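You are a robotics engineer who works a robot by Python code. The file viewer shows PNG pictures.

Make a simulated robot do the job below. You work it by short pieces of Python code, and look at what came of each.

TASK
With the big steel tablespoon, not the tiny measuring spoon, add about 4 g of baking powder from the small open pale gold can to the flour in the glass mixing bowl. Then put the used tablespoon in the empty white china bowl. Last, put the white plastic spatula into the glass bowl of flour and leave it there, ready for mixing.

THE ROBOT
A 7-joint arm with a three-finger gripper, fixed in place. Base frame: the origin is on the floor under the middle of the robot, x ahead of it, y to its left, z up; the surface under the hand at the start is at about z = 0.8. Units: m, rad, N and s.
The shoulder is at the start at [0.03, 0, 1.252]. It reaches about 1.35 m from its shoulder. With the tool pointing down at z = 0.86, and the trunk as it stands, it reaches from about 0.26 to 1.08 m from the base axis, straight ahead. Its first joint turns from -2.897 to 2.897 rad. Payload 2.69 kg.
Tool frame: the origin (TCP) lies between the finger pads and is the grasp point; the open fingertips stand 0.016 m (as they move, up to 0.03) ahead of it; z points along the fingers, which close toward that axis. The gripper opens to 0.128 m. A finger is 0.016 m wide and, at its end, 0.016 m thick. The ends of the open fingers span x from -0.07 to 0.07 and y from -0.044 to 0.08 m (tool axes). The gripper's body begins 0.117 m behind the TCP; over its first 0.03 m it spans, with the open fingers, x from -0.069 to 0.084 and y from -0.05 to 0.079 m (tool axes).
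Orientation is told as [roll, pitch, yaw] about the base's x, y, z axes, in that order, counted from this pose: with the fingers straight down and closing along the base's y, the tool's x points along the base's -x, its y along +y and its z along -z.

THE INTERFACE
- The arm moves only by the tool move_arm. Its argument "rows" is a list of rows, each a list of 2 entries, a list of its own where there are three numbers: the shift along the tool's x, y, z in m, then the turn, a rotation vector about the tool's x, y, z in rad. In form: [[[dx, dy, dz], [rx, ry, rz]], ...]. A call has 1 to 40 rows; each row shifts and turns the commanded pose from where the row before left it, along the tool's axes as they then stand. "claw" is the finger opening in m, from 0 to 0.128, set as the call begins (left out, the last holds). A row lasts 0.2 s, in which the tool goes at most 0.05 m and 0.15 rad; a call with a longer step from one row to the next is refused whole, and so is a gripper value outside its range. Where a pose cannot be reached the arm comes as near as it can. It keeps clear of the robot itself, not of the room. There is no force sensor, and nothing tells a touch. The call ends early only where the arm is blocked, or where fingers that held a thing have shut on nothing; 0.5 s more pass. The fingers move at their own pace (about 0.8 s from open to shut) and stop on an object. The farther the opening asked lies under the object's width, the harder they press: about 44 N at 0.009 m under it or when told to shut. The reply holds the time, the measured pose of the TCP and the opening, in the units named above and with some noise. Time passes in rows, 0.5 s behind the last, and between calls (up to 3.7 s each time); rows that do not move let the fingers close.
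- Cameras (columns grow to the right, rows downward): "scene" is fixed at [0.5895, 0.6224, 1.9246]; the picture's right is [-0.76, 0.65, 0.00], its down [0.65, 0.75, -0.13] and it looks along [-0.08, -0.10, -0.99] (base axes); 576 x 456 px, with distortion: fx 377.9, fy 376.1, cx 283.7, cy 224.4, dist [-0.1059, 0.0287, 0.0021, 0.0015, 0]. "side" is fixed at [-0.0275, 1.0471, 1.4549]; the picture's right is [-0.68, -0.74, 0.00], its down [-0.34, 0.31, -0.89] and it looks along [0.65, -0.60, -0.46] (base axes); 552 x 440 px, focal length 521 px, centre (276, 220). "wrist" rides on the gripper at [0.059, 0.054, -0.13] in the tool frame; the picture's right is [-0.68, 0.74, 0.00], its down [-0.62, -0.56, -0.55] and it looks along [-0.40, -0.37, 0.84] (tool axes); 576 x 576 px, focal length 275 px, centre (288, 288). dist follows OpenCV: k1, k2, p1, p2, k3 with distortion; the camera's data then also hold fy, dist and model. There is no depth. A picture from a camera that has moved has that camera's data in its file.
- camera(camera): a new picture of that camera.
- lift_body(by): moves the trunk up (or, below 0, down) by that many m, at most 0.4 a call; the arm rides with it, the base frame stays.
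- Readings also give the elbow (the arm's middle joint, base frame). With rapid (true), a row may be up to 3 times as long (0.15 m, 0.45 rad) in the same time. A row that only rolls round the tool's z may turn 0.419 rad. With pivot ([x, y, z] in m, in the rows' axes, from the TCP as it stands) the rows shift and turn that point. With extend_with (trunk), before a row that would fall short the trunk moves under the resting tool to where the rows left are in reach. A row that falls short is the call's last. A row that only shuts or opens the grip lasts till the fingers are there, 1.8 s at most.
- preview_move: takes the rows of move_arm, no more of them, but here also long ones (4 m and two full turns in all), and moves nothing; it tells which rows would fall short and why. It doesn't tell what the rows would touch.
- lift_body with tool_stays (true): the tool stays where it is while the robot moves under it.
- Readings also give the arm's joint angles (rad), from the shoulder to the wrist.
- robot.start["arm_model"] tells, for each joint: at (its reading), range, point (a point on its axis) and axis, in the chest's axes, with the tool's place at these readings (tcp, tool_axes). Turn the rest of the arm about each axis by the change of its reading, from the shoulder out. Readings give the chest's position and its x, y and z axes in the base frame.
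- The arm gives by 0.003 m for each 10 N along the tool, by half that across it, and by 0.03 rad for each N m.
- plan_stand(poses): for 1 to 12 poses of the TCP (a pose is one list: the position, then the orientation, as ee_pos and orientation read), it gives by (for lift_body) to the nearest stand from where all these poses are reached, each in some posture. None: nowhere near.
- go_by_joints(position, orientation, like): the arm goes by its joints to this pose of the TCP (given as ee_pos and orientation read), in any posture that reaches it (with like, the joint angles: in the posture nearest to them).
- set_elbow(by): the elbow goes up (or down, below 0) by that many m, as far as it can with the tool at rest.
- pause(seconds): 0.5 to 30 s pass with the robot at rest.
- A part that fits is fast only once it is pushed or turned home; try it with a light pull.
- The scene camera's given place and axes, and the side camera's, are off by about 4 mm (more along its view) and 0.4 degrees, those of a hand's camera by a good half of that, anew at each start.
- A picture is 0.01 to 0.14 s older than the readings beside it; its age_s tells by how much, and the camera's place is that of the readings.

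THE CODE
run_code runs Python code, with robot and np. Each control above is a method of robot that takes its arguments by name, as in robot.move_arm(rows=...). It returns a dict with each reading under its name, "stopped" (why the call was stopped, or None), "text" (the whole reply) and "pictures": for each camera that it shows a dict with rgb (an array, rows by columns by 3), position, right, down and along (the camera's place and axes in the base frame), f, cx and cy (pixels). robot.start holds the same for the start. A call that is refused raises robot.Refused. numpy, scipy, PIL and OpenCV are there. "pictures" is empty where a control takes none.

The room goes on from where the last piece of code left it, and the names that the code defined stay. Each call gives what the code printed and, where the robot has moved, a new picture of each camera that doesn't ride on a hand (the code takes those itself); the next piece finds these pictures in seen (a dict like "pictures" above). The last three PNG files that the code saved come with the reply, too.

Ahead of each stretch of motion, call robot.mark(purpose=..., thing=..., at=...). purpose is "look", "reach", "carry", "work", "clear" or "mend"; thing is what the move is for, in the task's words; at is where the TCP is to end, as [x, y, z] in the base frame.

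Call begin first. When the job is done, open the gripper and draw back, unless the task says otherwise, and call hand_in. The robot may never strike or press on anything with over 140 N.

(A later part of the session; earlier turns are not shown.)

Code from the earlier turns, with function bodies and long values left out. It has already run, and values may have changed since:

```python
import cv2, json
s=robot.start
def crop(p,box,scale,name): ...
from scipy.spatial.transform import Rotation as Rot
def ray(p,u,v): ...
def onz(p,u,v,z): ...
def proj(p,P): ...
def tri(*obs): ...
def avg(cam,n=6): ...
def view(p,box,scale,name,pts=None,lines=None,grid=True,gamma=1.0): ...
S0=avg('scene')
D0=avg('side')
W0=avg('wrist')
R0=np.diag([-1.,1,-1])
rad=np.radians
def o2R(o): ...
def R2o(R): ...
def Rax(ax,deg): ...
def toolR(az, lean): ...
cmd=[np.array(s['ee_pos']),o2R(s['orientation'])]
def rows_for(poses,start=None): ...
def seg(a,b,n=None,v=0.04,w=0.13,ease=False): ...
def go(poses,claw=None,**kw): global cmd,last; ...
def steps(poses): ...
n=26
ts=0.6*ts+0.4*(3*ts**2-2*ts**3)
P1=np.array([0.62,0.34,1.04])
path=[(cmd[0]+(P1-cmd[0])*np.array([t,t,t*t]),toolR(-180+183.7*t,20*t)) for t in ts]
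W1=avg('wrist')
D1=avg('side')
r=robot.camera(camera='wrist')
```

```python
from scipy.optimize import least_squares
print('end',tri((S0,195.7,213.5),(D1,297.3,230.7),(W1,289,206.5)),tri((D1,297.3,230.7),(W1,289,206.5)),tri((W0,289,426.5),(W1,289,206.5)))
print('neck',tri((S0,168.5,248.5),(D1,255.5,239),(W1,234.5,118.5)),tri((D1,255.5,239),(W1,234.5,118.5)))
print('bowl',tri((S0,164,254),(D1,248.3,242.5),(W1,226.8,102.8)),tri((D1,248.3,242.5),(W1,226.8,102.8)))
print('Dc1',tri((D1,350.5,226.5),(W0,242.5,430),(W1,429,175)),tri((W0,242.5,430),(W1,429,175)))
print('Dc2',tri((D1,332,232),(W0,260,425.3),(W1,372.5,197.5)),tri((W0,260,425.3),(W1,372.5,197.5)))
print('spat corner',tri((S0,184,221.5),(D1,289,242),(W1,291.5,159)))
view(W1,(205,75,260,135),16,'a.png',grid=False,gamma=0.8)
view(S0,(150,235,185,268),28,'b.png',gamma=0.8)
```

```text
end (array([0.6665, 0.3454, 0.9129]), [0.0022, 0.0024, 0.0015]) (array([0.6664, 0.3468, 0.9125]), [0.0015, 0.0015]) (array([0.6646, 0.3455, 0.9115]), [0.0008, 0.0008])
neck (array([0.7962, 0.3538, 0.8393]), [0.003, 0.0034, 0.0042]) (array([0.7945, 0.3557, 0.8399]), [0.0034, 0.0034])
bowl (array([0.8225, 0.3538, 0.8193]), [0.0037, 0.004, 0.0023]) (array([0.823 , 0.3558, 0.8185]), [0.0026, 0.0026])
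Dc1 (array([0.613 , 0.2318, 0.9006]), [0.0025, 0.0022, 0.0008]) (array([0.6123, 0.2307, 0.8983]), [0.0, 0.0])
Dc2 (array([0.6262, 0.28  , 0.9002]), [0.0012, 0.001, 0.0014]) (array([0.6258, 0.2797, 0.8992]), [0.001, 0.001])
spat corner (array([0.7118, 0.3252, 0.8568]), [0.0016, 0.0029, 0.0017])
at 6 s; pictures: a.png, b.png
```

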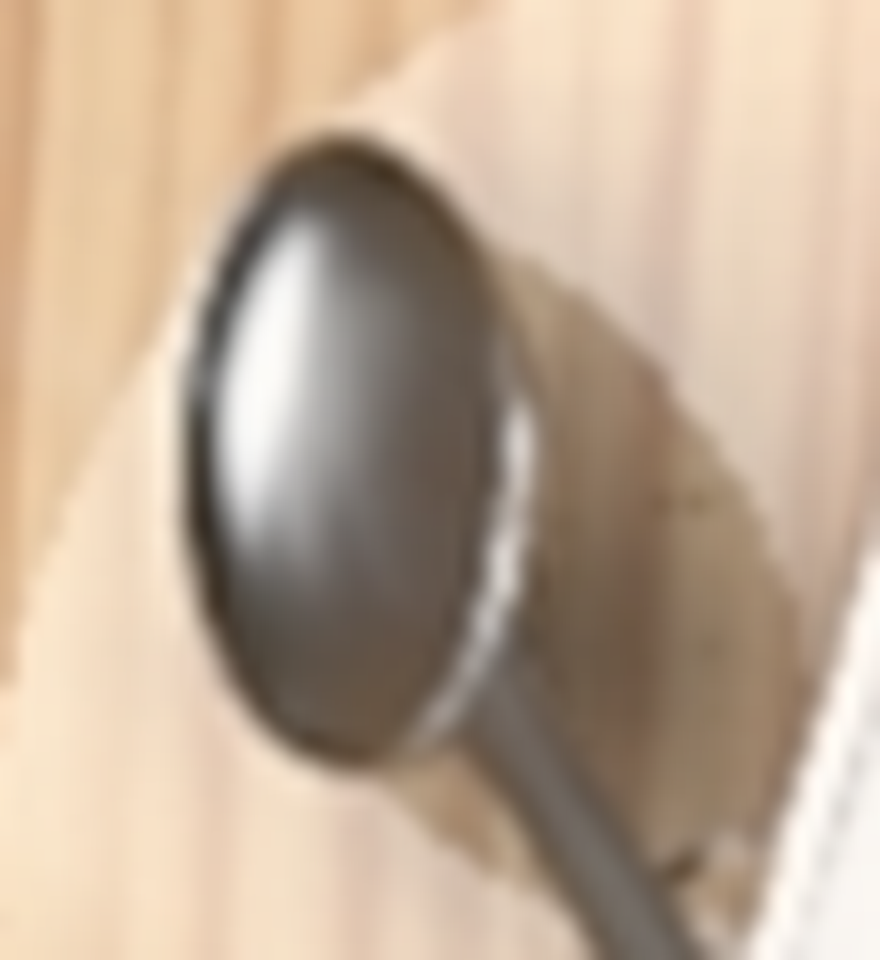

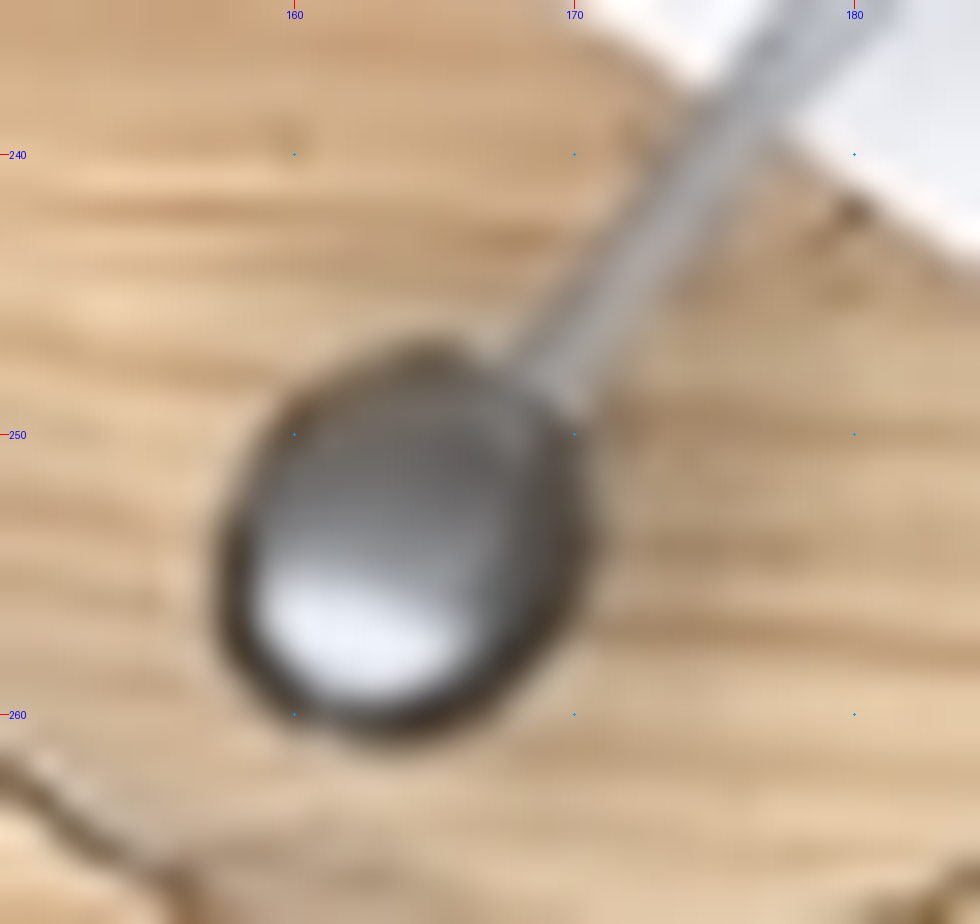

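```python
def px(box,scale,pts): return np.array([[box[0]+x/scale-.5,box[1]+y/scale-.5] for x,y in pts])
oW=px((205,75),16,[(340,130),(420,160),(480,240),(525,350),(540,450),(530,580),(490,680),(420,755),(350,770),(280,735),(220,650),(187,520),(183,400),(205,280),(260,180)])
oS=px((150,235),28,[(430,338),(350,365),(270,420),(225,510),(213,590),(240,680),(310,735),(400,752),(500,710),(570,630),(600,540),(585,440)])
oD=px((236,215),14,[(72,440),(100,400),(150,362),(205,330),(300,365),(270,400),(220,428),(160,450),(110,458)])
def shell(x,sign):
    c=x[:3];R=Rax([0,0,1],x[3])@Rax([0,1,0],x[4])@Rax([1,0,0],x[5]);a,b,d=x[6:9]
    th=np.linspace(0,2*np.pi,60,endpoint=False);P=[]
    for r in (1,.95,.85,.7,.5,.25):
        P.append(np.stack([a*r*np.cos(th),b*r*np.sin(th),-sign*d*(1-r*r)*np.ones_like(th)],1))
    return np.concatenate(P)@R.T+c
def res(x,sign):
    P=shell(x,sign);out=[]
    for i,(p,o) in enumerate(((W1,oW),(S0,oS),(D1,oD))):
        h=cv2.convexHull(proj(p,P).astype(np.float32))
        off=np.zeros(2) if i==0 else x[9+2*(i-1):11+2*(i-1)]
        out+=[cv2.pointPolygonTest(h,tuple(map(float,q+off)),True) for q in o]
    return np.r_[out,x[9:]*0.2,(x[8]-0.009)*100]
for sign in (1,-1):
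  for r0 in (-25,25):
    x0=np.r_[.8225,.354,.82,4,35,r0,.028,.02,.008,.01,.01,.01,.01]
    sc=np.r_[[.001]*3,[1]*3,[.001]*3,[.3]*4]
    f=least_squares(lambda y:res(x0+(y-1)*sc,sign),np.ones(13),diff_step=0.02)
    print(sign,(x0+(f.x-1)*sc).round(4),f.cost)
```

```text
1 [ 8.19400e-01  3.54400e-01  8.20900e-01  8.50870e+00  2.91415e+01
 -1.53735e+01  2.82000e-02  1.93000e-02  7.50000e-03  1.42470e+00
  4.08500e-01  1.18760e+00  5.69200e-01] 0.40592629070492103
1 [ 8.19400e-01  3.54400e-01  8.21000e-01  8.52430e+00  2.91713e+01
 -1.53388e+01  2.82000e-02  1.93000e-02  7.60000e-03  1.42430e+00
  4.02200e-01  1.19330e+00  5.60900e-01] 0.40601237757675895
-1 [ 8.20200e-01  3.54700e-01  8.19300e-01  6.46750e+00  2.79986e+01
 -1.52532e+01  2.78000e-02  1.92000e-02  6.90000e-03  1.43570e+00
  6.82900e-01  9.85400e-01  6.43000e-01] 0.47385872368742216
-1 [ 8.20300e-01  3.54700e-01  8.19300e-01  6.46140e+00  2.80048e+01
 -1.52331e+01  2.78000e-02  1.92000e-02  6.90000e-03  1.43580e+00
  6.88100e-01  9.80600e-01  6.49200e-01] 0.47388697200508034
at 6 s; pictures: none, as the robot has not moved
```

```python
x=np.array([.8194,.3544,.821,8.5,29.15,-15.35,.0282,.0193,.0075])
P=shell(x,1)
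L=[np.r_[P[:60],P[:1]],[P[0],P[30],[.6655,.3458,.912]]]
view(W1,(200,75,310,220),7,'a.png',lines=L,gamma=0.7)
view(D1,(236,215,310,260),14,'b.png',lines=L)
view(S0,(150,205,205,268),14,'c.png',lines=L)
print(P[0],P[30])
```

```text
[0.84375788 0.35804031 0.80726384] [0.79504212 0.35075969 0.83473616]
at 6 s; pictures: a.png, b.png, c.png
```

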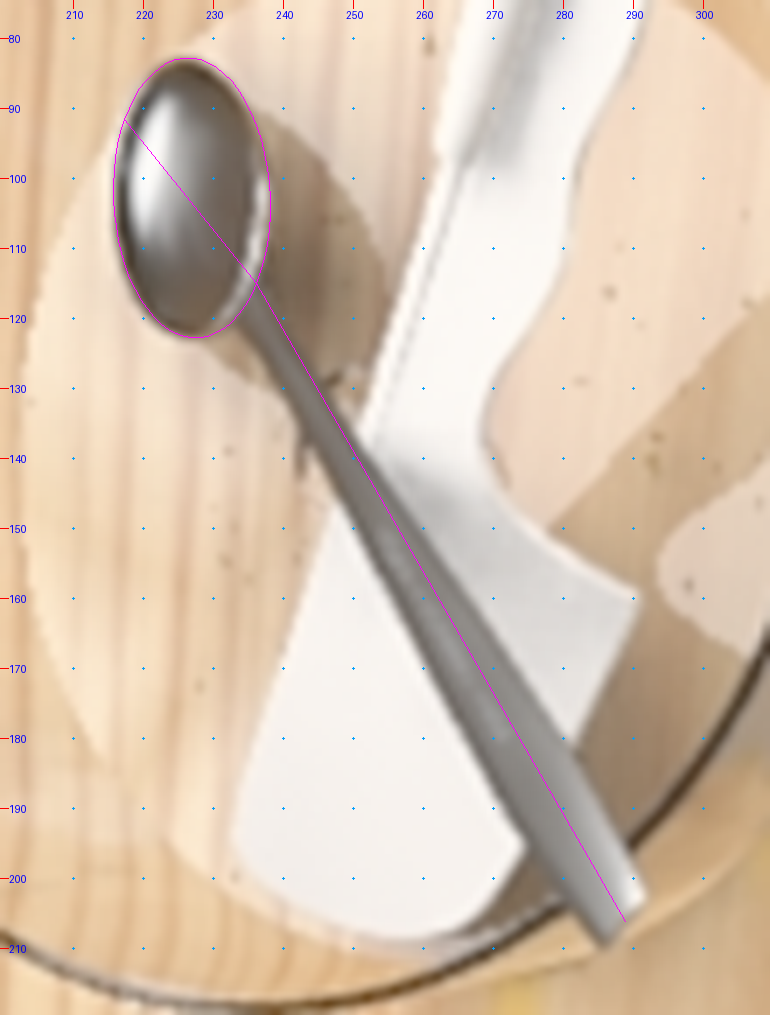

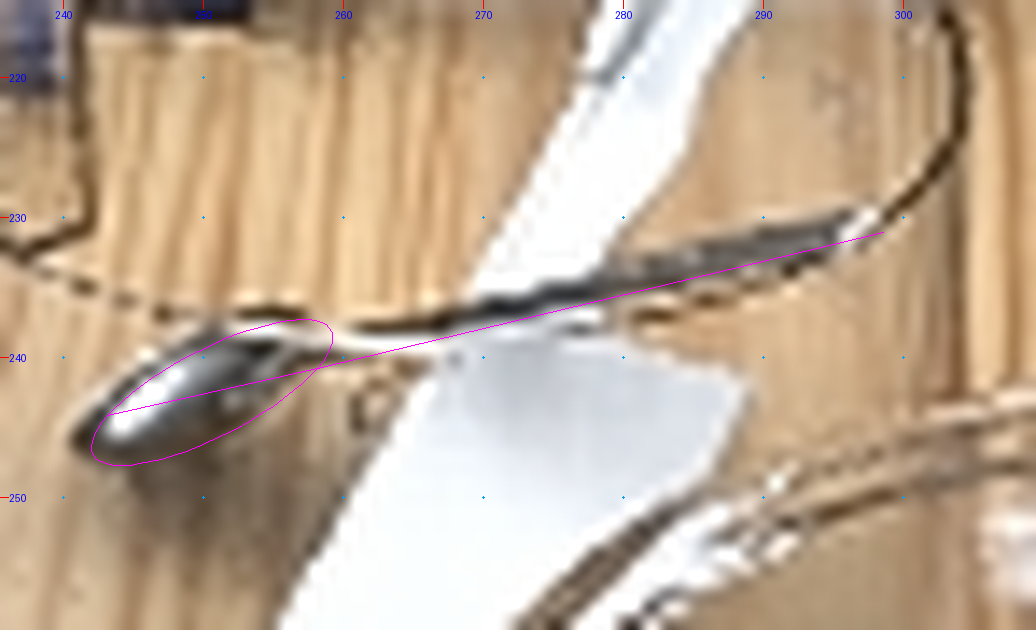

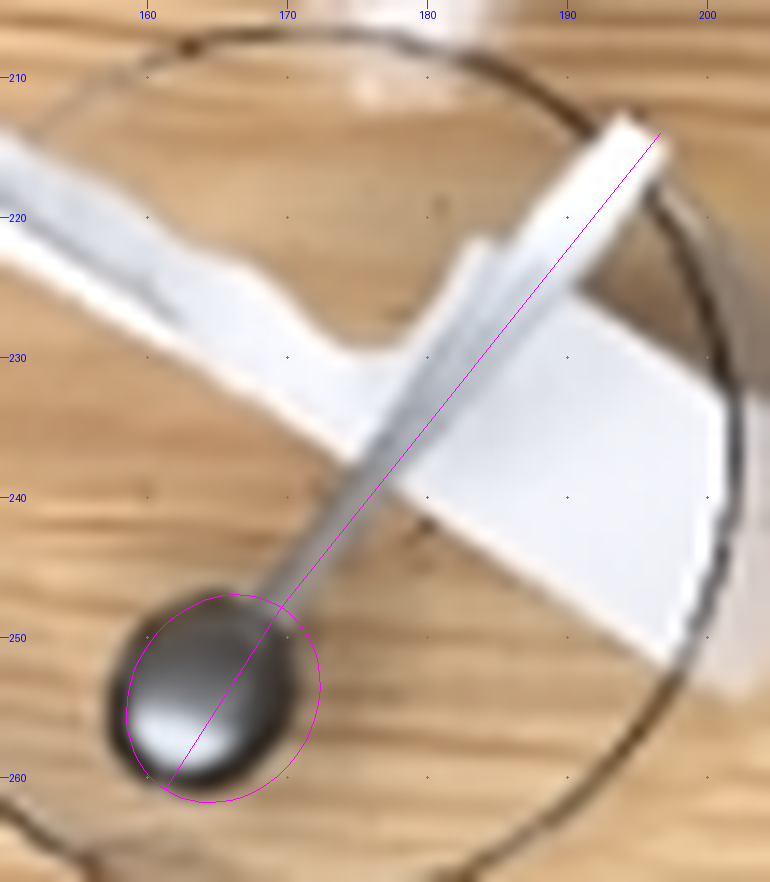

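```python
def circ(P):
    A=np.c_[2*P[:,:2],np.ones(len(P))];b=(P[:,:2]**2).sum(1);c=np.linalg.lstsq(A,b,rcond=None)[0]
    r=np.sqrt(c[2]+c[0]**2+c[1]**2);return c[:2].round(4),round(r,4),round(np.std(np.linalg.norm(P[:,:2]-c[:2],axis=1)),5)
inner=px((345,120),9,[(255,697),(205,640),(177,550),(180,440),(225,330),(300,245),(400,190),(510,172),(620,195),(710,260),(758,360),(763,470)])
outer=px((345,120),9,[(72,520),(100,360),(190,220),(330,110),(520,62),(700,110),(820,225),(878,420),(840,600),(740,740),(600,835),(430,868),(260,825),(130,710)])
wall=px((345,120),9,[(370,215),(440,222),(520,238),(600,265),(660,320),(690,400),(697,500)])
for z in (.897,.899,.901):
    print(z,circ(np.array([onz(W1,*q,z) for q in inner])),circ(np.array([onz(W1,*q,z) for q in outer])))
for z in (.87,.86,.85,.84,.83,.82,.81):
    P=np.array([onz(W1,*q,z) for q in wall]);print(z,np.linalg.norm(P[:,:2]-[.631,.2525],axis=1).round(4))
print([onz(W1,*q,.899) for q in px((345,120),9,[(280,695),(735,508)])])
E=np.array([.6655,.3458,.912]);N=np.array([.7955,.353,.837]);ax=(N-E)/np.linalg.norm(N-E)
az=np.degrees(np.arctan2(ax[1],ax[0]));pt=np.degrees(np.arcsin(-ax[2]));print(az,pt)
Rs=Rax([0,0,1],az)@Rax([0,1,0],pt)@Rax([1,0,0],-15)
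def onplane(p,u,v,o_,n):
    o,d=ray(p,u,v);return o+d*((o_-o)@n)/(d@n)
for q in px((200,75),7,[(606,950),(648,897),(525,845),(578,748),(455,715),(500,630),(380,575),(430,528),(310,440),(360,440),(232,320),(262,290)]):
    print(((onplane(W1,*q,E,Rs[:,2])-E)@Rs).round(4))
jug=np.array([(152,115),(165,60),(195,25),(235,13),(275,25),(300,50),(320,115),(310,165),(280,205),(235,219),(190,203),(160,160)],float)
for z in (.895,.9,.905): print(z,circ(np.array([onz(W1,*q,z) for q in jug])))
```

```text
0.897 (array([0.6311, 0.2515]), np.float64(0.0279), np.float64(0.00019)) (array([0.6306, 0.2518]), np.float64(0.0379), np.float64(0.00045))
0.899 (array([0.6311, 0.2517]), np.float64(0.0277), np.float64(0.00019)) (array([0.6306, 0.2521]), np.float64(0.0376), np.float64(0.00045))
0.901 (array([0.6311, 0.252 ]), np.float64(0.0275), np.float64(0.00019)) (array([0.6306, 0.2523]), np.float64(0.0373), np.float64(0.00045))
0.87 [0.0306 0.0285 0.0275 0.0283 0.0287 0.0282 0.0284]
0.86 [0.0319 0.03   0.0293 0.0304 0.0309 0.0304 0.0304]
0.85 [0.0334 0.0316 0.0312 0.0324 0.033  0.0325 0.0324]
0.84 [0.0348 0.0333 0.0331 0.0345 0.0352 0.0346 0.0344]
0.83 [0.0363 0.0349 0.0349 0.0366 0.0373 0.0367 0.0364]
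0.82 [0.0378 0.0366 0.0368 0.0386 0.0395 0.0389 0.0384]
0.81 [0.0393 0.0383 0.0387 0.0407 0.0417 0.041  0.0404]
[array([0.62398864, 0.27641785, 0.899     ]), array([0.61305441, 0.23303131, 0.899     ])]
3.170066013020596 29.943674759733213
[-0.0004  0.005  -0.    ]
[-0.0004 -0.0049  0.    ]
[ 0.0236  0.0075 -0.    ]
[ 0.0263 -0.0079  0.    ]
[0.0506 0.0065 0.    ]
[ 0.0526 -0.0073  0.    ]
[0.0817 0.0052 0.    ]
[ 0.0775 -0.0064  0.    ]
[ 0.1136  0.0035 -0.    ]
[ 0.1025 -0.0042  0.    ]
[0.1479 0.0044 0.    ]
[ 0.1442 -0.0034 -0.    ]
0.895 (array([0.763 , 0.3518]), np.float64(0.0889), np.float64(0.0004))
0.9 (array([0.7608, 0.3507]), np.float64(0.0873), np.float64(0.00039))
0.905 (array([0.7585, 0.3496]), np.float64(0.0858), np.float64(0.00039))
at 6 s; pictures: none, as the robot has not moved
```

```python
def fingers(p,R,op,zt,z0=-0.01):
    r=op/2+0.008;L=[]
    th=np.linspace(0,2*np.pi,20)
    for a in (90,210,330):
        c=r*np.array([np.cos(rad(a)),np.sin(rad(a)),0])
        for z in (zt,z0):
            L.append((c+np.stack([.008*np.cos(th),.008*np.sin(th),z+0*th],1))@R.T+p)
    return L
pm=np.array(last['ee_pos']);Rm=o2R(last['orientation'])
print((W1['position']-pm)@Rm)
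view(W1,(190,200,370,360),6,'a.png',lines=fingers(pm,Rm,.0453,.027,0))
view(D1,(280,140,350,215),12,'b.png',lines=fingers(pm,Rm,.0453,.027,0))
```

```text
[ 0.05829639  0.05260603 -0.12951296]
at 6 s; pictures: a.png, b.png
```

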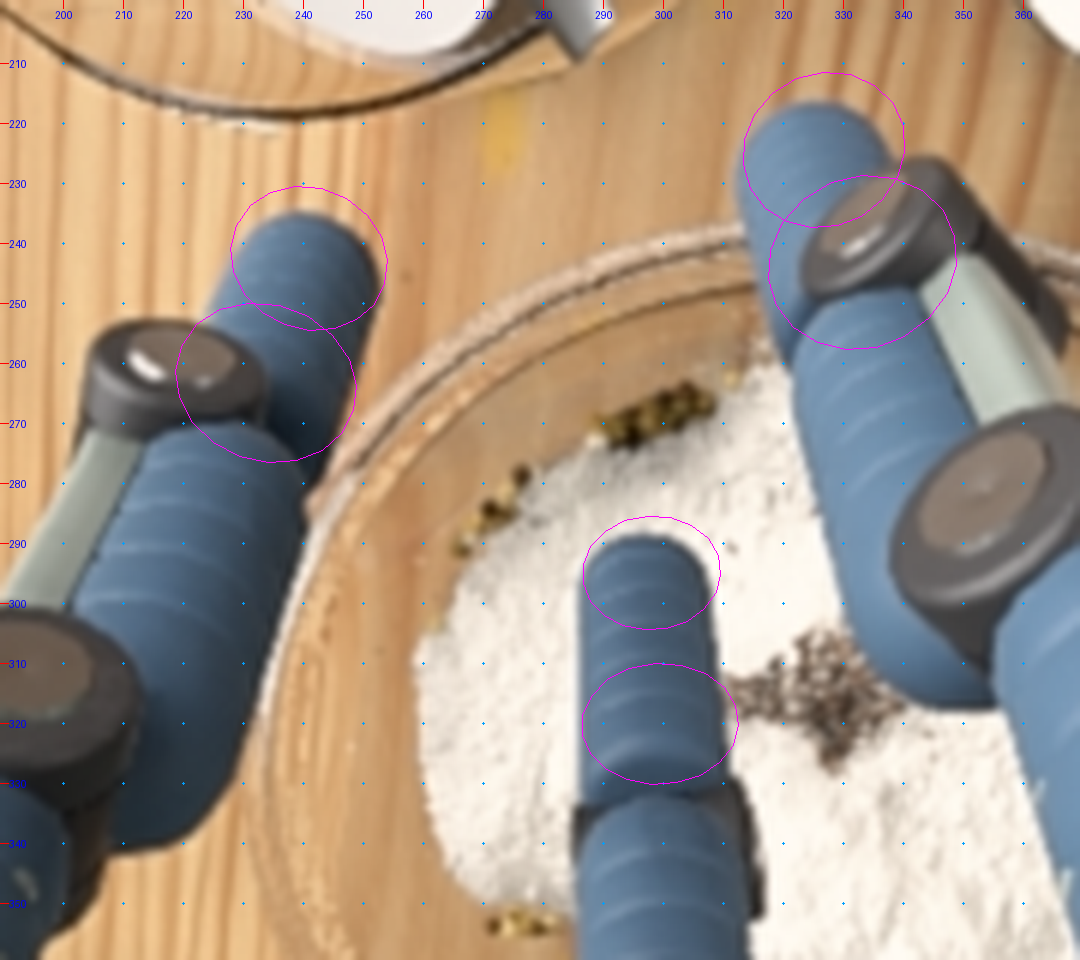

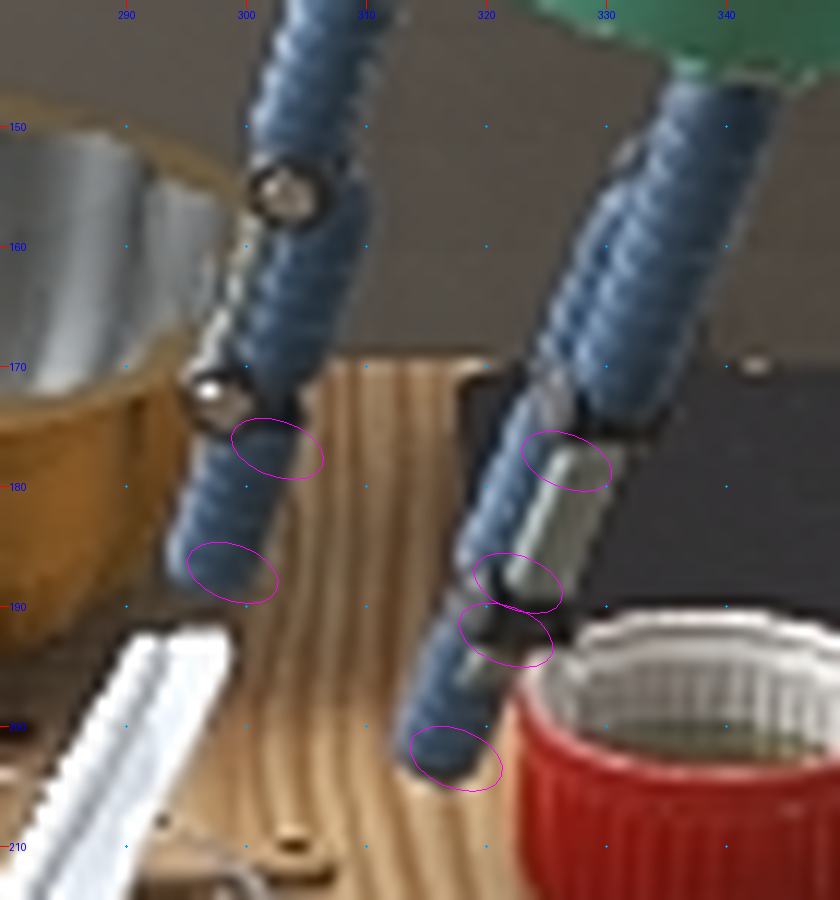

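```python
def graspR(Rs,alpha):
    # Rs: x along handle to bowl, z up
    z=Rs[:,0]*np.cos(rad(alpha))-Rs[:,2]*np.sin(rad(alpha)); y=-Rs[:,1]
    return np.stack([np.cross(y,z),y,z],1)
Rs=Rax([0,0,1],az)@Rax([0,1,0],pt)@Rax([1,0,0],-13)
Rg=graspR(Rs,56)
th=np.linspace(0,2*np.pi,720)
rim=np.stack([.7608+.0873*np.cos(th),.3507+.0873*np.sin(th),.9+0*th],1)
sp=[tri((S0,184,221.5),(D1,289,242),(W1,291.5,159))[0],tri((D1,250.5,271.5),(W1,232.5,196),(S0,202.5,254.5))[0],tri((D1,279,232),(W1,268,137),(S0,175,229.5))[0]]
print(sp); nb=np.cross(sp[1]-sp[0],sp[2]-sp[0]);nb/=np.linalg.norm(nb);nb*=np.sign(nb[2]);print(nb)
for t in (.048,.052,.056,.06):
    G=E+ax*t-Rg@np.array([0,.0055,.009])
    out=[]
    for a in (90,210,330):
        u=np.array([np.cos(rad(a)),np.sin(rad(a)),0])
        axis=np.array([.026*u+[0,0,z] for z in np.linspace(-.04,.024,30)])@Rg.T+G
        knob=(.033*u+[0,0,-.008])@Rg.T+G
        dr=np.min(np.linalg.norm(axis[:,None]-rim[None],axis=2))-.008
        dk=np.min(np.linalg.norm(rim-knob,axis=1))-.011
        tip=(.026*u+[0,0,.029])@Rg.T+G
        out.append((a,round(dr,4),round(dk,4),round((tip-sp[0])@nb,4)))
    print(t,G.round(4),out)
```

```text
[array([0.7118, 0.3252, 0.8568]), array([0.7369, 0.4237, 0.8077]), array([0.7422, 0.3302, 0.872 ])]
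[-0.45329867  0.4874931   0.74623776]
0.048 [0.7053 0.3551 0.8958] [(90, np.float64(0.0241), np.float64(0.0208), np.float64(0.0112)), (210, np.float64(-0.0025), np.float64(-0.0092), np.float64(0.0339)), (330, np.float64(0.0364), np.float64(0.0354), np.float64(0.0198))]
0.052 [0.7088 0.3552 0.8938] [(90, np.float64(0.0273), np.float64(0.0233), np.float64(0.0082)), (210, np.float64(0.0006), np.float64(-0.0071), np.float64(0.0309)), (330, np.float64(0.0387), np.float64(0.0377), np.float64(0.0168))]
0.056 [0.7122 0.3554 0.8918] [(90, np.float64(0.0305), np.float64(0.026), np.float64(0.0053)), (210, np.float64(0.0036), np.float64(-0.0035), np.float64(0.028)), (330, np.float64(0.041), np.float64(0.04), np.float64(0.0139))]
0.06 [0.7157 0.3556 0.8898] [(90, np.float64(0.0337), np.float64(0.0287), np.float64(0.0023)), (210, np.float64(0.0067), np.float64(0.0004), np.float64(0.025)), (330, np.float64(0.043), np.float64(0.0421), np.float64(0.0109))]
at 6 s; pictures: none, as the robot has not moved
```

```python
def knobs(p,R,op,zk=-0.006,off=0.007,rk=0.007,hw=0.008):
    r=op/2+0.008;L=[];th=np.linspace(0,2*np.pi,20)
    for a in (90,210,330):
        u=np.array([np.cos(rad(a)),np.sin(rad(a)),0]);t=np.array([-u[1],u[0],0])
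        for sg in (-1,0,1):
            c=(r+off)*u+[0,0,zk]+sg*hw*t
            L.append((c+rk*np.outer(np.cos(th),u)+rk*np.outer(np.sin(th),[0,0,1]))@R.T+p)
    return L
view(W1,(190,200,370,360),6,'a.png',lines=knobs(pm,Rm,.0453))
p0=np.array(s['ee_pos'])
view(D0,(250,220,450,360),5,'b.png',lines=knobs(p0,R0,.128,zk=-0.019)+fingers(p0,R0,.128,.016,.016))
for alpha,zc in ((56,.009),(56,.011),(60,.012),(64,.014)):
  Rg=graspR(Rs,alpha)
  for t in (.052,.056,.06):
    G=E+ax*t-Rg@np.array([0,.0055,zc]);o=[]
    for op in (.024,.03,.036):
        K=np.concatenate(knobs(G,Rg,op)[3:6])
        F=np.concatenate([fingers(G,Rg,op,z,z)[2] for z in np.linspace(-.03,.027,20)])
        A=np.r_[K,F];rr=np.linalg.norm(A[:,:2]-[.7608,.3507],axis=1)
        d=np.where(A[:,2]<.9,.0865-rr,np.hypot(.0865-rr,A[:,2]-.9))
        T=fingers(G,Rg,op,.027,.027)[0]
        o.append((op,float(d.min().round(4)),float(((T-sp[0])@nb).min().round(4))))
    print(alpha,zc,t,o)
```

```text
56 0.009 0.052 [(0.024, -0.0011, 0.0083), (0.03, -0.004, 0.0071), (0.036, -0.0069, 0.0059)]
56 0.009 0.056 [(0.024, 0.0023, 0.0053), (0.03, -0.0006, 0.0041), (0.036, -0.0035, 0.0029)]
56 0.009 0.06 [(0.024, 0.0057, 0.0024), (0.03, 0.0028, 0.0012), (0.036, -0.0001, -0.0)]
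56 0.011 0.052 [(0.024, -0.0013, 0.01), (0.03, -0.0042, 0.0088), (0.036, -0.0071, 0.0076)]
56 0.011 0.056 [(0.024, 0.0021, 0.0071), (0.03, -0.0008, 0.0059), (0.036, -0.0037, 0.0047)]
56 0.011 0.06 [(0.024, 0.0055, 0.0041), (0.03, 0.0026, 0.0029), (0.036, -0.0003, 0.0017)]
60 0.012 0.052 [(0.024, 0.0001, 0.011), (0.03, -0.0029, 0.0098), (0.036, -0.0058, 0.0086)]
60 0.012 0.056 [(0.024, 0.003, 0.008), (0.03, 0.0001, 0.0068), (0.036, -0.0029, 0.0056)]
60 0.012 0.06 [(0.024, 0.0064, 0.0051), (0.03, 0.0035, 0.0038), (0.036, 0.0005, 0.0026)]
64 0.014 0.052 [(0.024, 0.0024, 0.0127), (0.03, 0.0004, 0.0115), (0.036, -0.0026, 0.0103)]
64 0.014 0.056 [(0.024, 0.0046, 0.0097), (0.03, 0.0018, 0.0085), (0.036, -0.0003, 0.0073)]
64 0.014 0.06 [(0.024, 0.0077, 0.0067), (0.03, 0.0048, 0.0055), (0.036, 0.002, 0.0043)]
at 6 s; pictures: a.png, b.png
```

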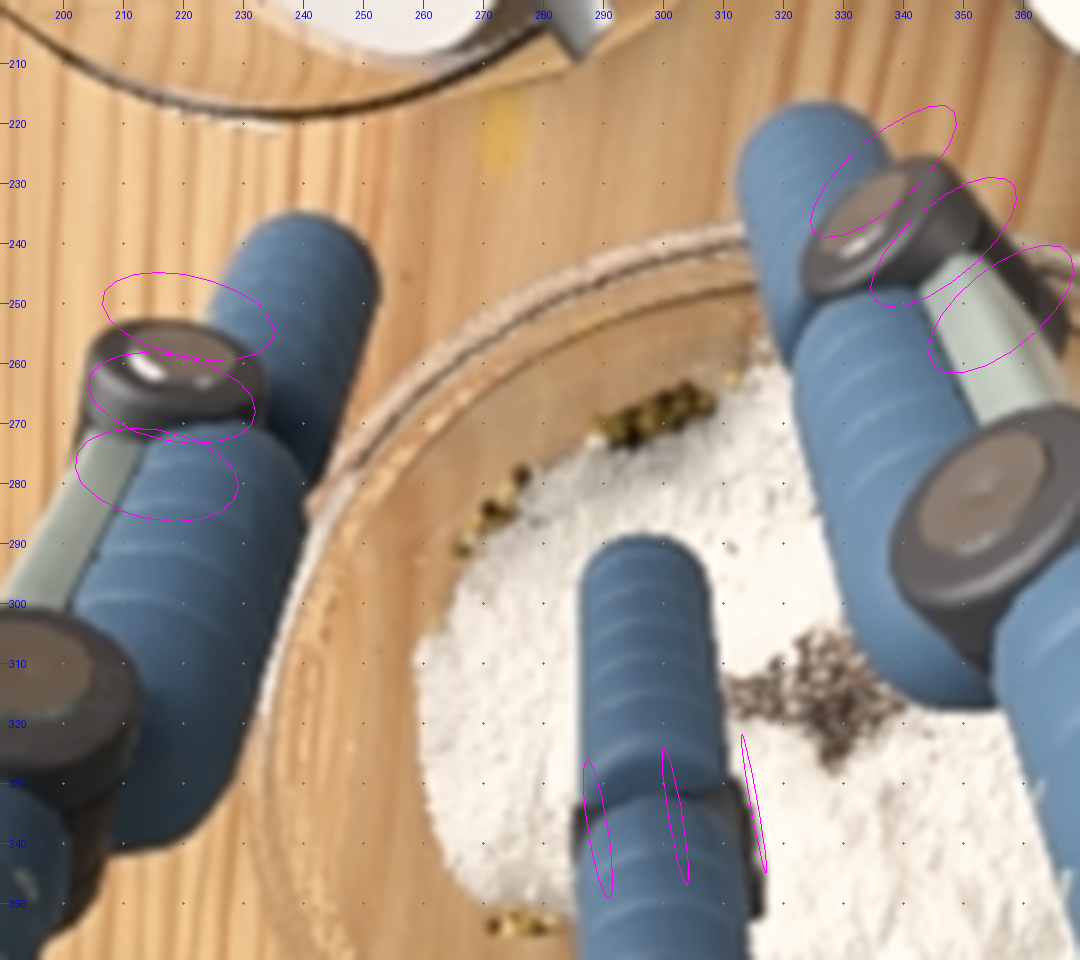

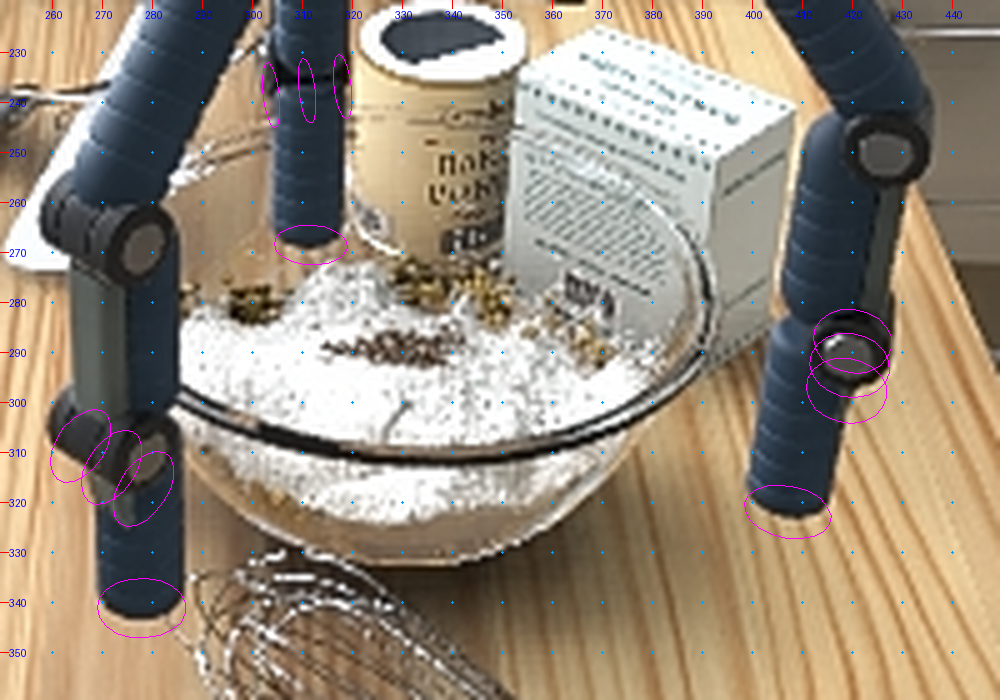

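```python
Rg=graspR(Rs,58); G=E+ax*.059-Rg@np.array([0,.006,.009])
Pre=G-Rg[:,2]*.055; print(G,Pre)
full=seg(cmd,[Pre,Rg],n=8)
robot.mark(purpose='reach',thing='big steel tablespoon',at=G.tolist())
go(full[:3],claw=0.035)
W2=avg('wrist')
view(W2,(0,0,576,576),1.8,'a.png')
u,v=proj(W2,[.631,.252,.899])[0].astype(int);print(u,v)
box2=(u-65,v-65,u+65,v+65)
view(W2,box2,8,'b.png',gamma=0.6)
```

```text
[0.71503539 0.35611823 0.8902054 ] [0.71188889 0.36645236 0.94413411]
time: 7.2
ee_pos: [0.6536, 0.3483, 1.0048]
orientation: [0.08, 0.23, -3.03]
opening: 0.0345
joint angles: [-0.579, 0.356, 0.485, 1.672, -0.379, 0.49, -2.342]
elbow: [0.3089, 0.1802, 1.6615]
joints allow a turn about the tool's z of: [5.411, -0.698]
trunk travel left (down, up): [-0.199, 0.151]
chest position: [0.0017, -0.001, 1.2516]
chest axes: [[1.0, 0.0003, 0.0001], [-0.0003, 1.0, 0.0], [-0.0001, 0.0, 1.0]]
stopped None err [-0.0009 -0.0016  0.0007] [-0.    -0.    -0.003]
411 198
at 7 s; pictures: scene, side, a.png, b.png
```

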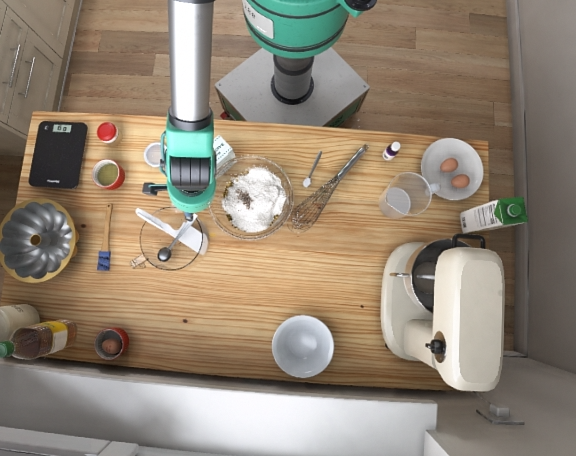

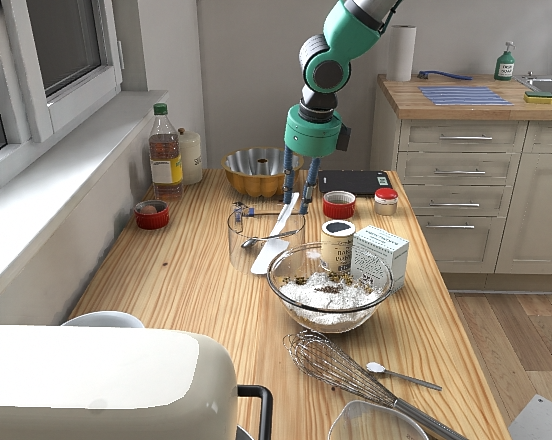

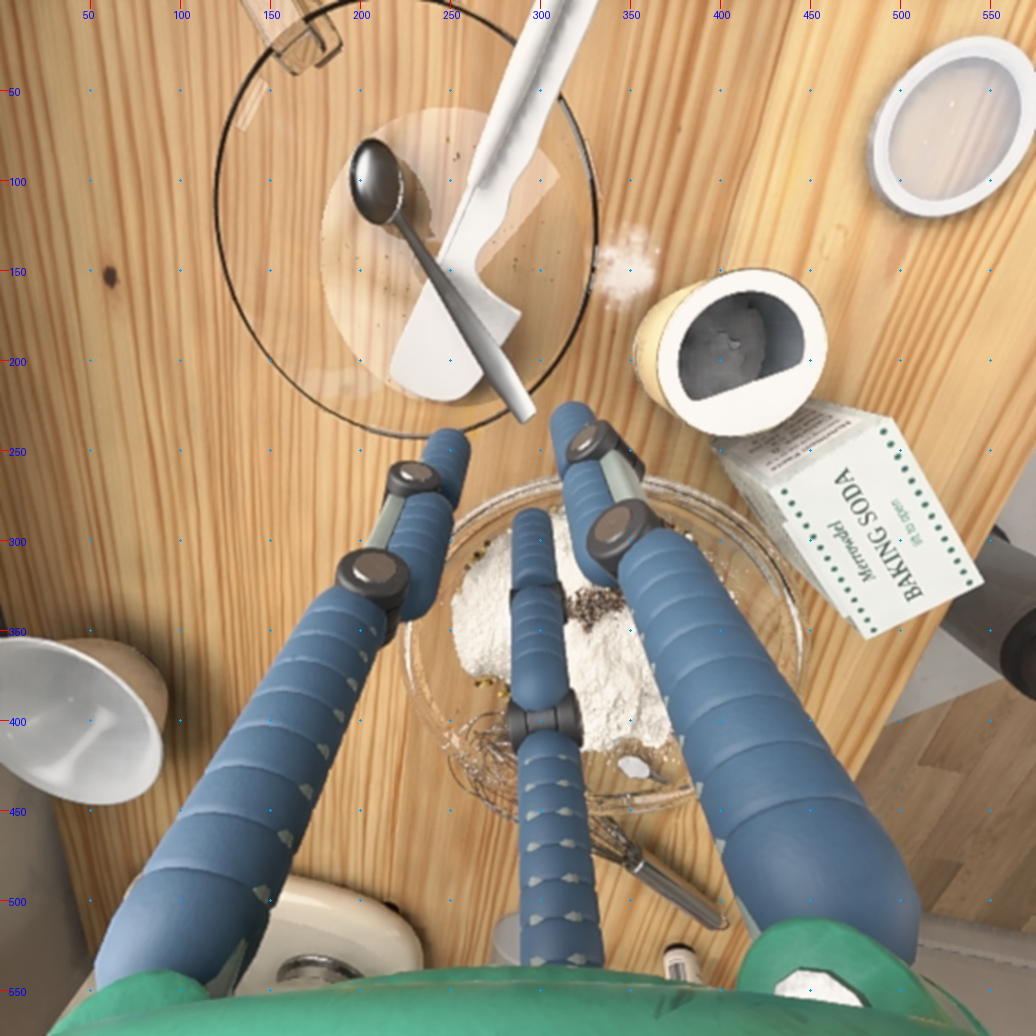

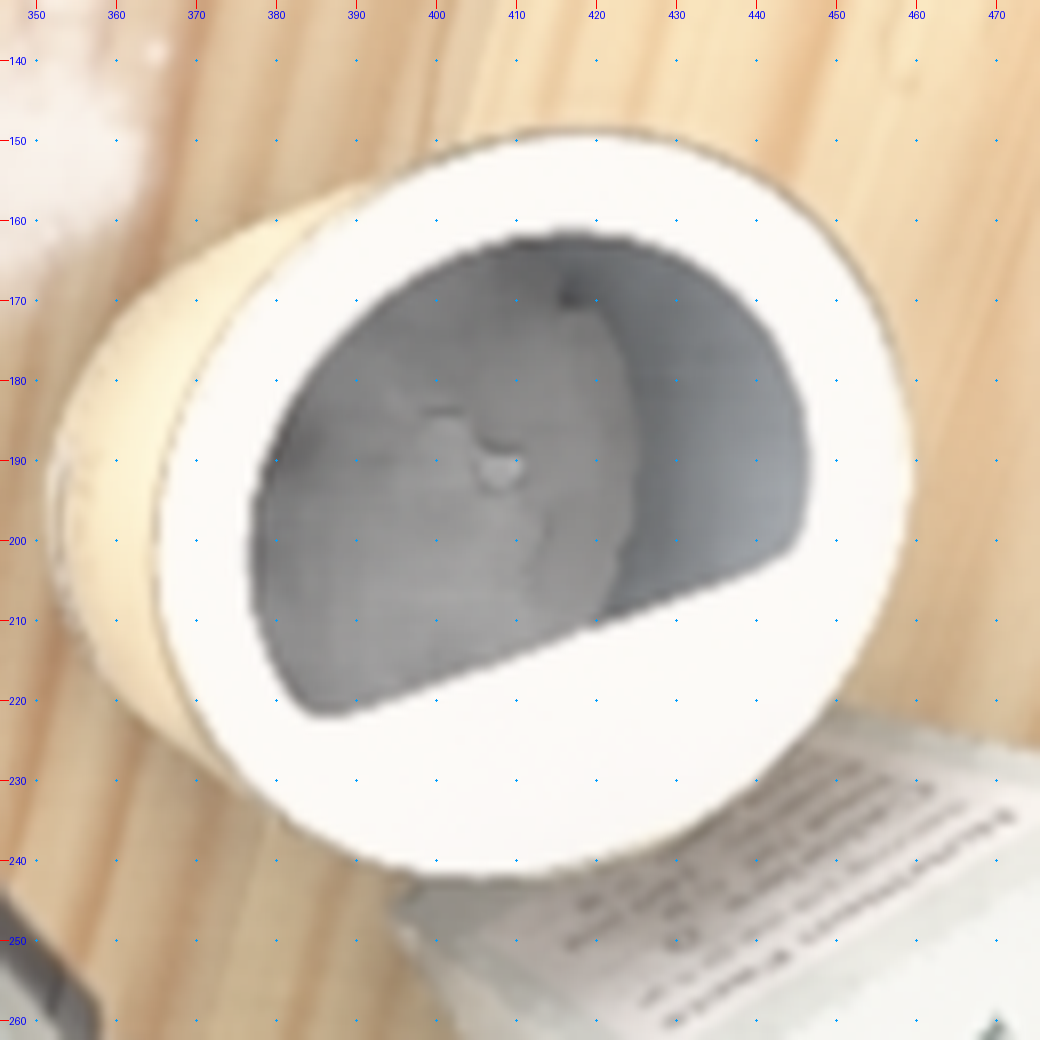

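```python
print('lump',tri((W1,404.5,173.3),(W2,408,191.2)))
print('lump2',tri((W1,397.5,167),(W2,401,184)))
print('dot',tri((W1,412.4,153),(W2,416.7,169.6)))
print('Dc2',tri((W1,372.8,197),(W2,385.5,222)))
print('end',tri((W1,289,206.5),(W2,294.5,232)))
inner2=px(box2,8,[(300,705),(262,630),(248,550),(262,460),(310,370),(390,293),(480,247),(575,230),(680,252),(760,320),(803,410),(808,500)])
wall2=px(box2,8,[(595,300),(625,360),(638,440),(635,510),(617,570),(595,620)])
for z in (.897,.899,.901):
    print(z,circ(np.array([onz(W2,*q,z) for q in inner2])))
for z in (.86,.85,.84,.83,.82):
    P=np.array([onz(W2,*q,z) for q in wall2]);print(z,np.linalg.norm(P[:,:2]-[.631,.252],axis=1).round(4))
print('table knot',tri((W1,112.2,155.3),(W2,61,153.5),(D1,165,264)))
bot=px(box2,8,[(48,520),(60,420),(100,340),(65,610),(110,690)])
for z in (.795,.80,.805):
    P=np.array([onz(W2,*q,z) for q in bot]);print(z,np.linalg.norm(P[:,:2]-[.631,.252],axis=1).round(4))
```

```text
lump (array([0.6243, 0.2353, 0.8309]), [0.0, 0.0])
lump2 (array([0.6345, 0.2374, 0.8294]), [0.0001, 0.0001])
dot (array([0.6372, 0.2177, 0.8275]), [0.0002, 0.0002])
Dc2 (array([0.6253, 0.2782, 0.8959]), [0.0003, 0.0003])
end (array([0.6655, 0.3461, 0.9099]), [0.0002, 0.0002])
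0.897 (array([0.6309, 0.2514]), np.float64(0.028), np.float64(0.00014))
0.899 (array([0.6314, 0.2518]), np.float64(0.0278), np.float64(0.00013))
0.901 (array([0.6318, 0.2523]), np.float64(0.0276), np.float64(0.00013))
0.86 [0.0288 0.027  0.0253 0.0249 0.0248 0.0255]
0.85 [0.0311 0.0299 0.0287 0.0285 0.0284 0.029 ]
0.84 [0.0337 0.033  0.0321 0.0321 0.032  0.0325]
0.83 [0.0364 0.0361 0.0356 0.0357 0.0357 0.036 ]
0.82 [0.0392 0.0393 0.0391 0.0394 0.0393 0.0396]
table knot (array([0.9016, 0.5435, 0.8002]), [0.0013, 0.0013, 0.0024])
0.795 [0.0362 0.037  0.0374 0.0364 0.0376]
0.8 [0.0368 0.0376 0.0378 0.0369 0.0377]
0.805 [0.0374 0.0382 0.0383 0.0373 0.0378]
at 7 s; pictures: none, as the robot has not moved
```

```python
go(full[3:])
W3=avg('wrist');D3=avg('side')
hl=[E+ax*t+Rs[:,1]*w for t,w in((0,.005),(.025,.0077),(.05,.007),(.08,.0058),(.11,.0038),(.147,.004))]
hr=[E+ax*t-Rs[:,1]*w for t,w in((0,.005),(.025,.0077),(.05,.007),(.08,.0058),(.11,.0038),(.147,.004))]
view(W3,(100,50,400,350),3.5,'a.png',lines=[hl,hr,rim]+fingers(G,Rg,.035,.025,.009))
view(D3,(230,170,330,270),9,'b.png',lines=[hl,hr])
```

```text
time: 8.7
ee_pos: [0.713, 0.3659, 0.9458]
orientation: [0.193, 0.022, -2.963]
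opening: 0.0345
joint angles: [-0.559, 0.635, 0.387, 1.414, -0.267, 0.775, -2.56]
elbow: [0.3868, 0.2242, 1.579]
joints allow a turn about the tool's z of: [5.585, -0.349]
trunk travel left (down, up): [-0.199, 0.151]
chest position: [0.0017, -0.0011, 1.2516]
chest axes: [[1.0, 0.0003, 0.0001], [-0.0003, 1.0, 0.0001], [-0.0001, -0.0001, 1.0]]
stopped None err [ 0.0011 -0.0006  0.0017] [0.003 0.003 0.004]
at 9 s; pictures: scene, side, a.png, b.png
```

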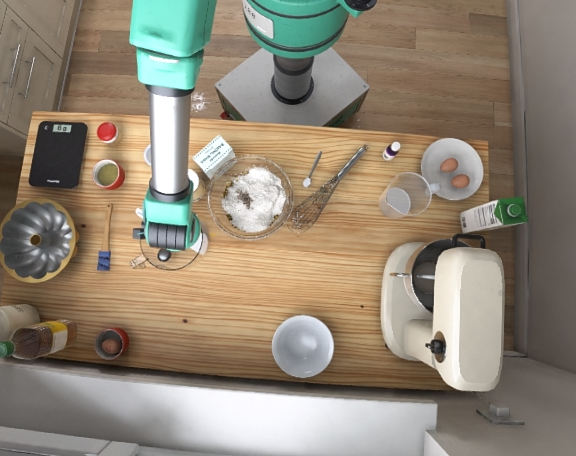

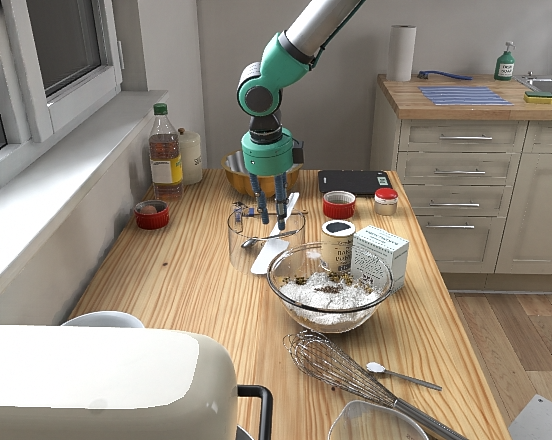

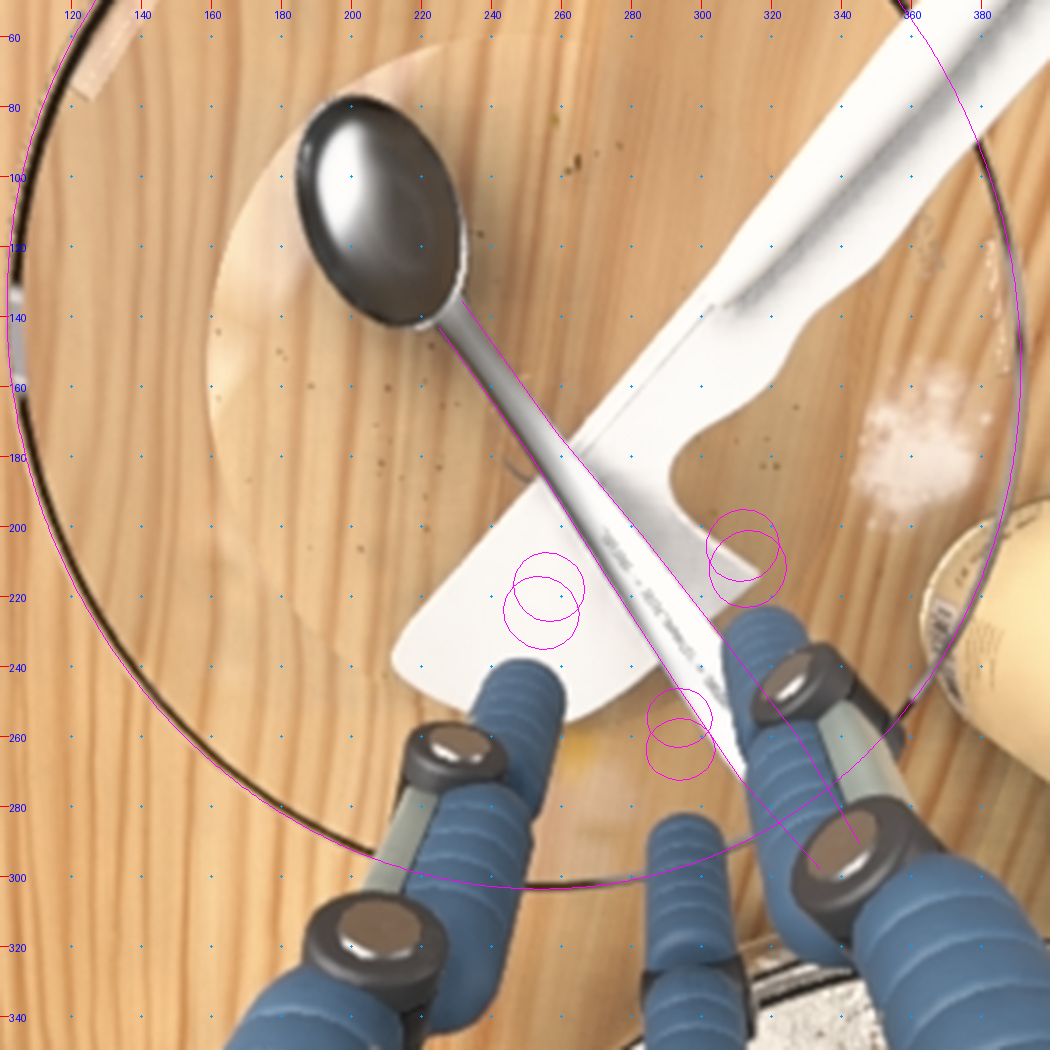

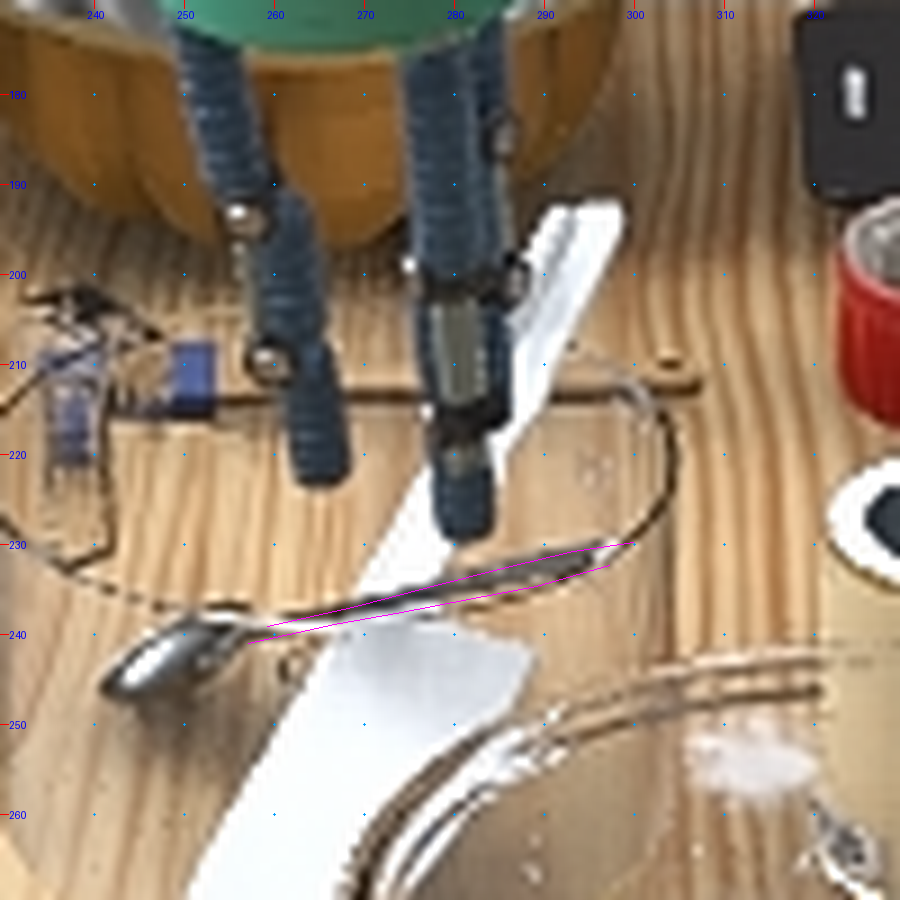

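```python
G=G+Rg[:,1]*.0006
go(seg(cmd,[G,Rg],n=5,ease=True))
W4=avg('wrist',3)
view(W4,(100,50,400,350),3.5,'a.png',lines=[hl,hr,rim])
```

```text
time: 10.1
ee_pos: [0.7162, 0.3563, 0.8908]
orientation: [0.193, 0.024, -2.963]
opening: 0.0345
joint angles: [-0.546, 0.695, 0.414, 1.391, -0.29, 0.71, -2.545]
elbow: [0.4072, 0.2325, 1.547]
joints allow a turn about the tool's z of: [5.585, -0.349]
trunk travel left (down, up): [-0.199, 0.151]
chest position: [0.0018, -0.0009, 1.2516]
chest axes: [[1.0, 0.0003, 0.0], [-0.0003, 1.0, -0.0001], [0.0, 0.0001, 1.0]]
stopped None err [0.0011 0.0008 0.0005] [0.003 0.001 0.004]
at 10 s; pictures: scene, side, a.png
```

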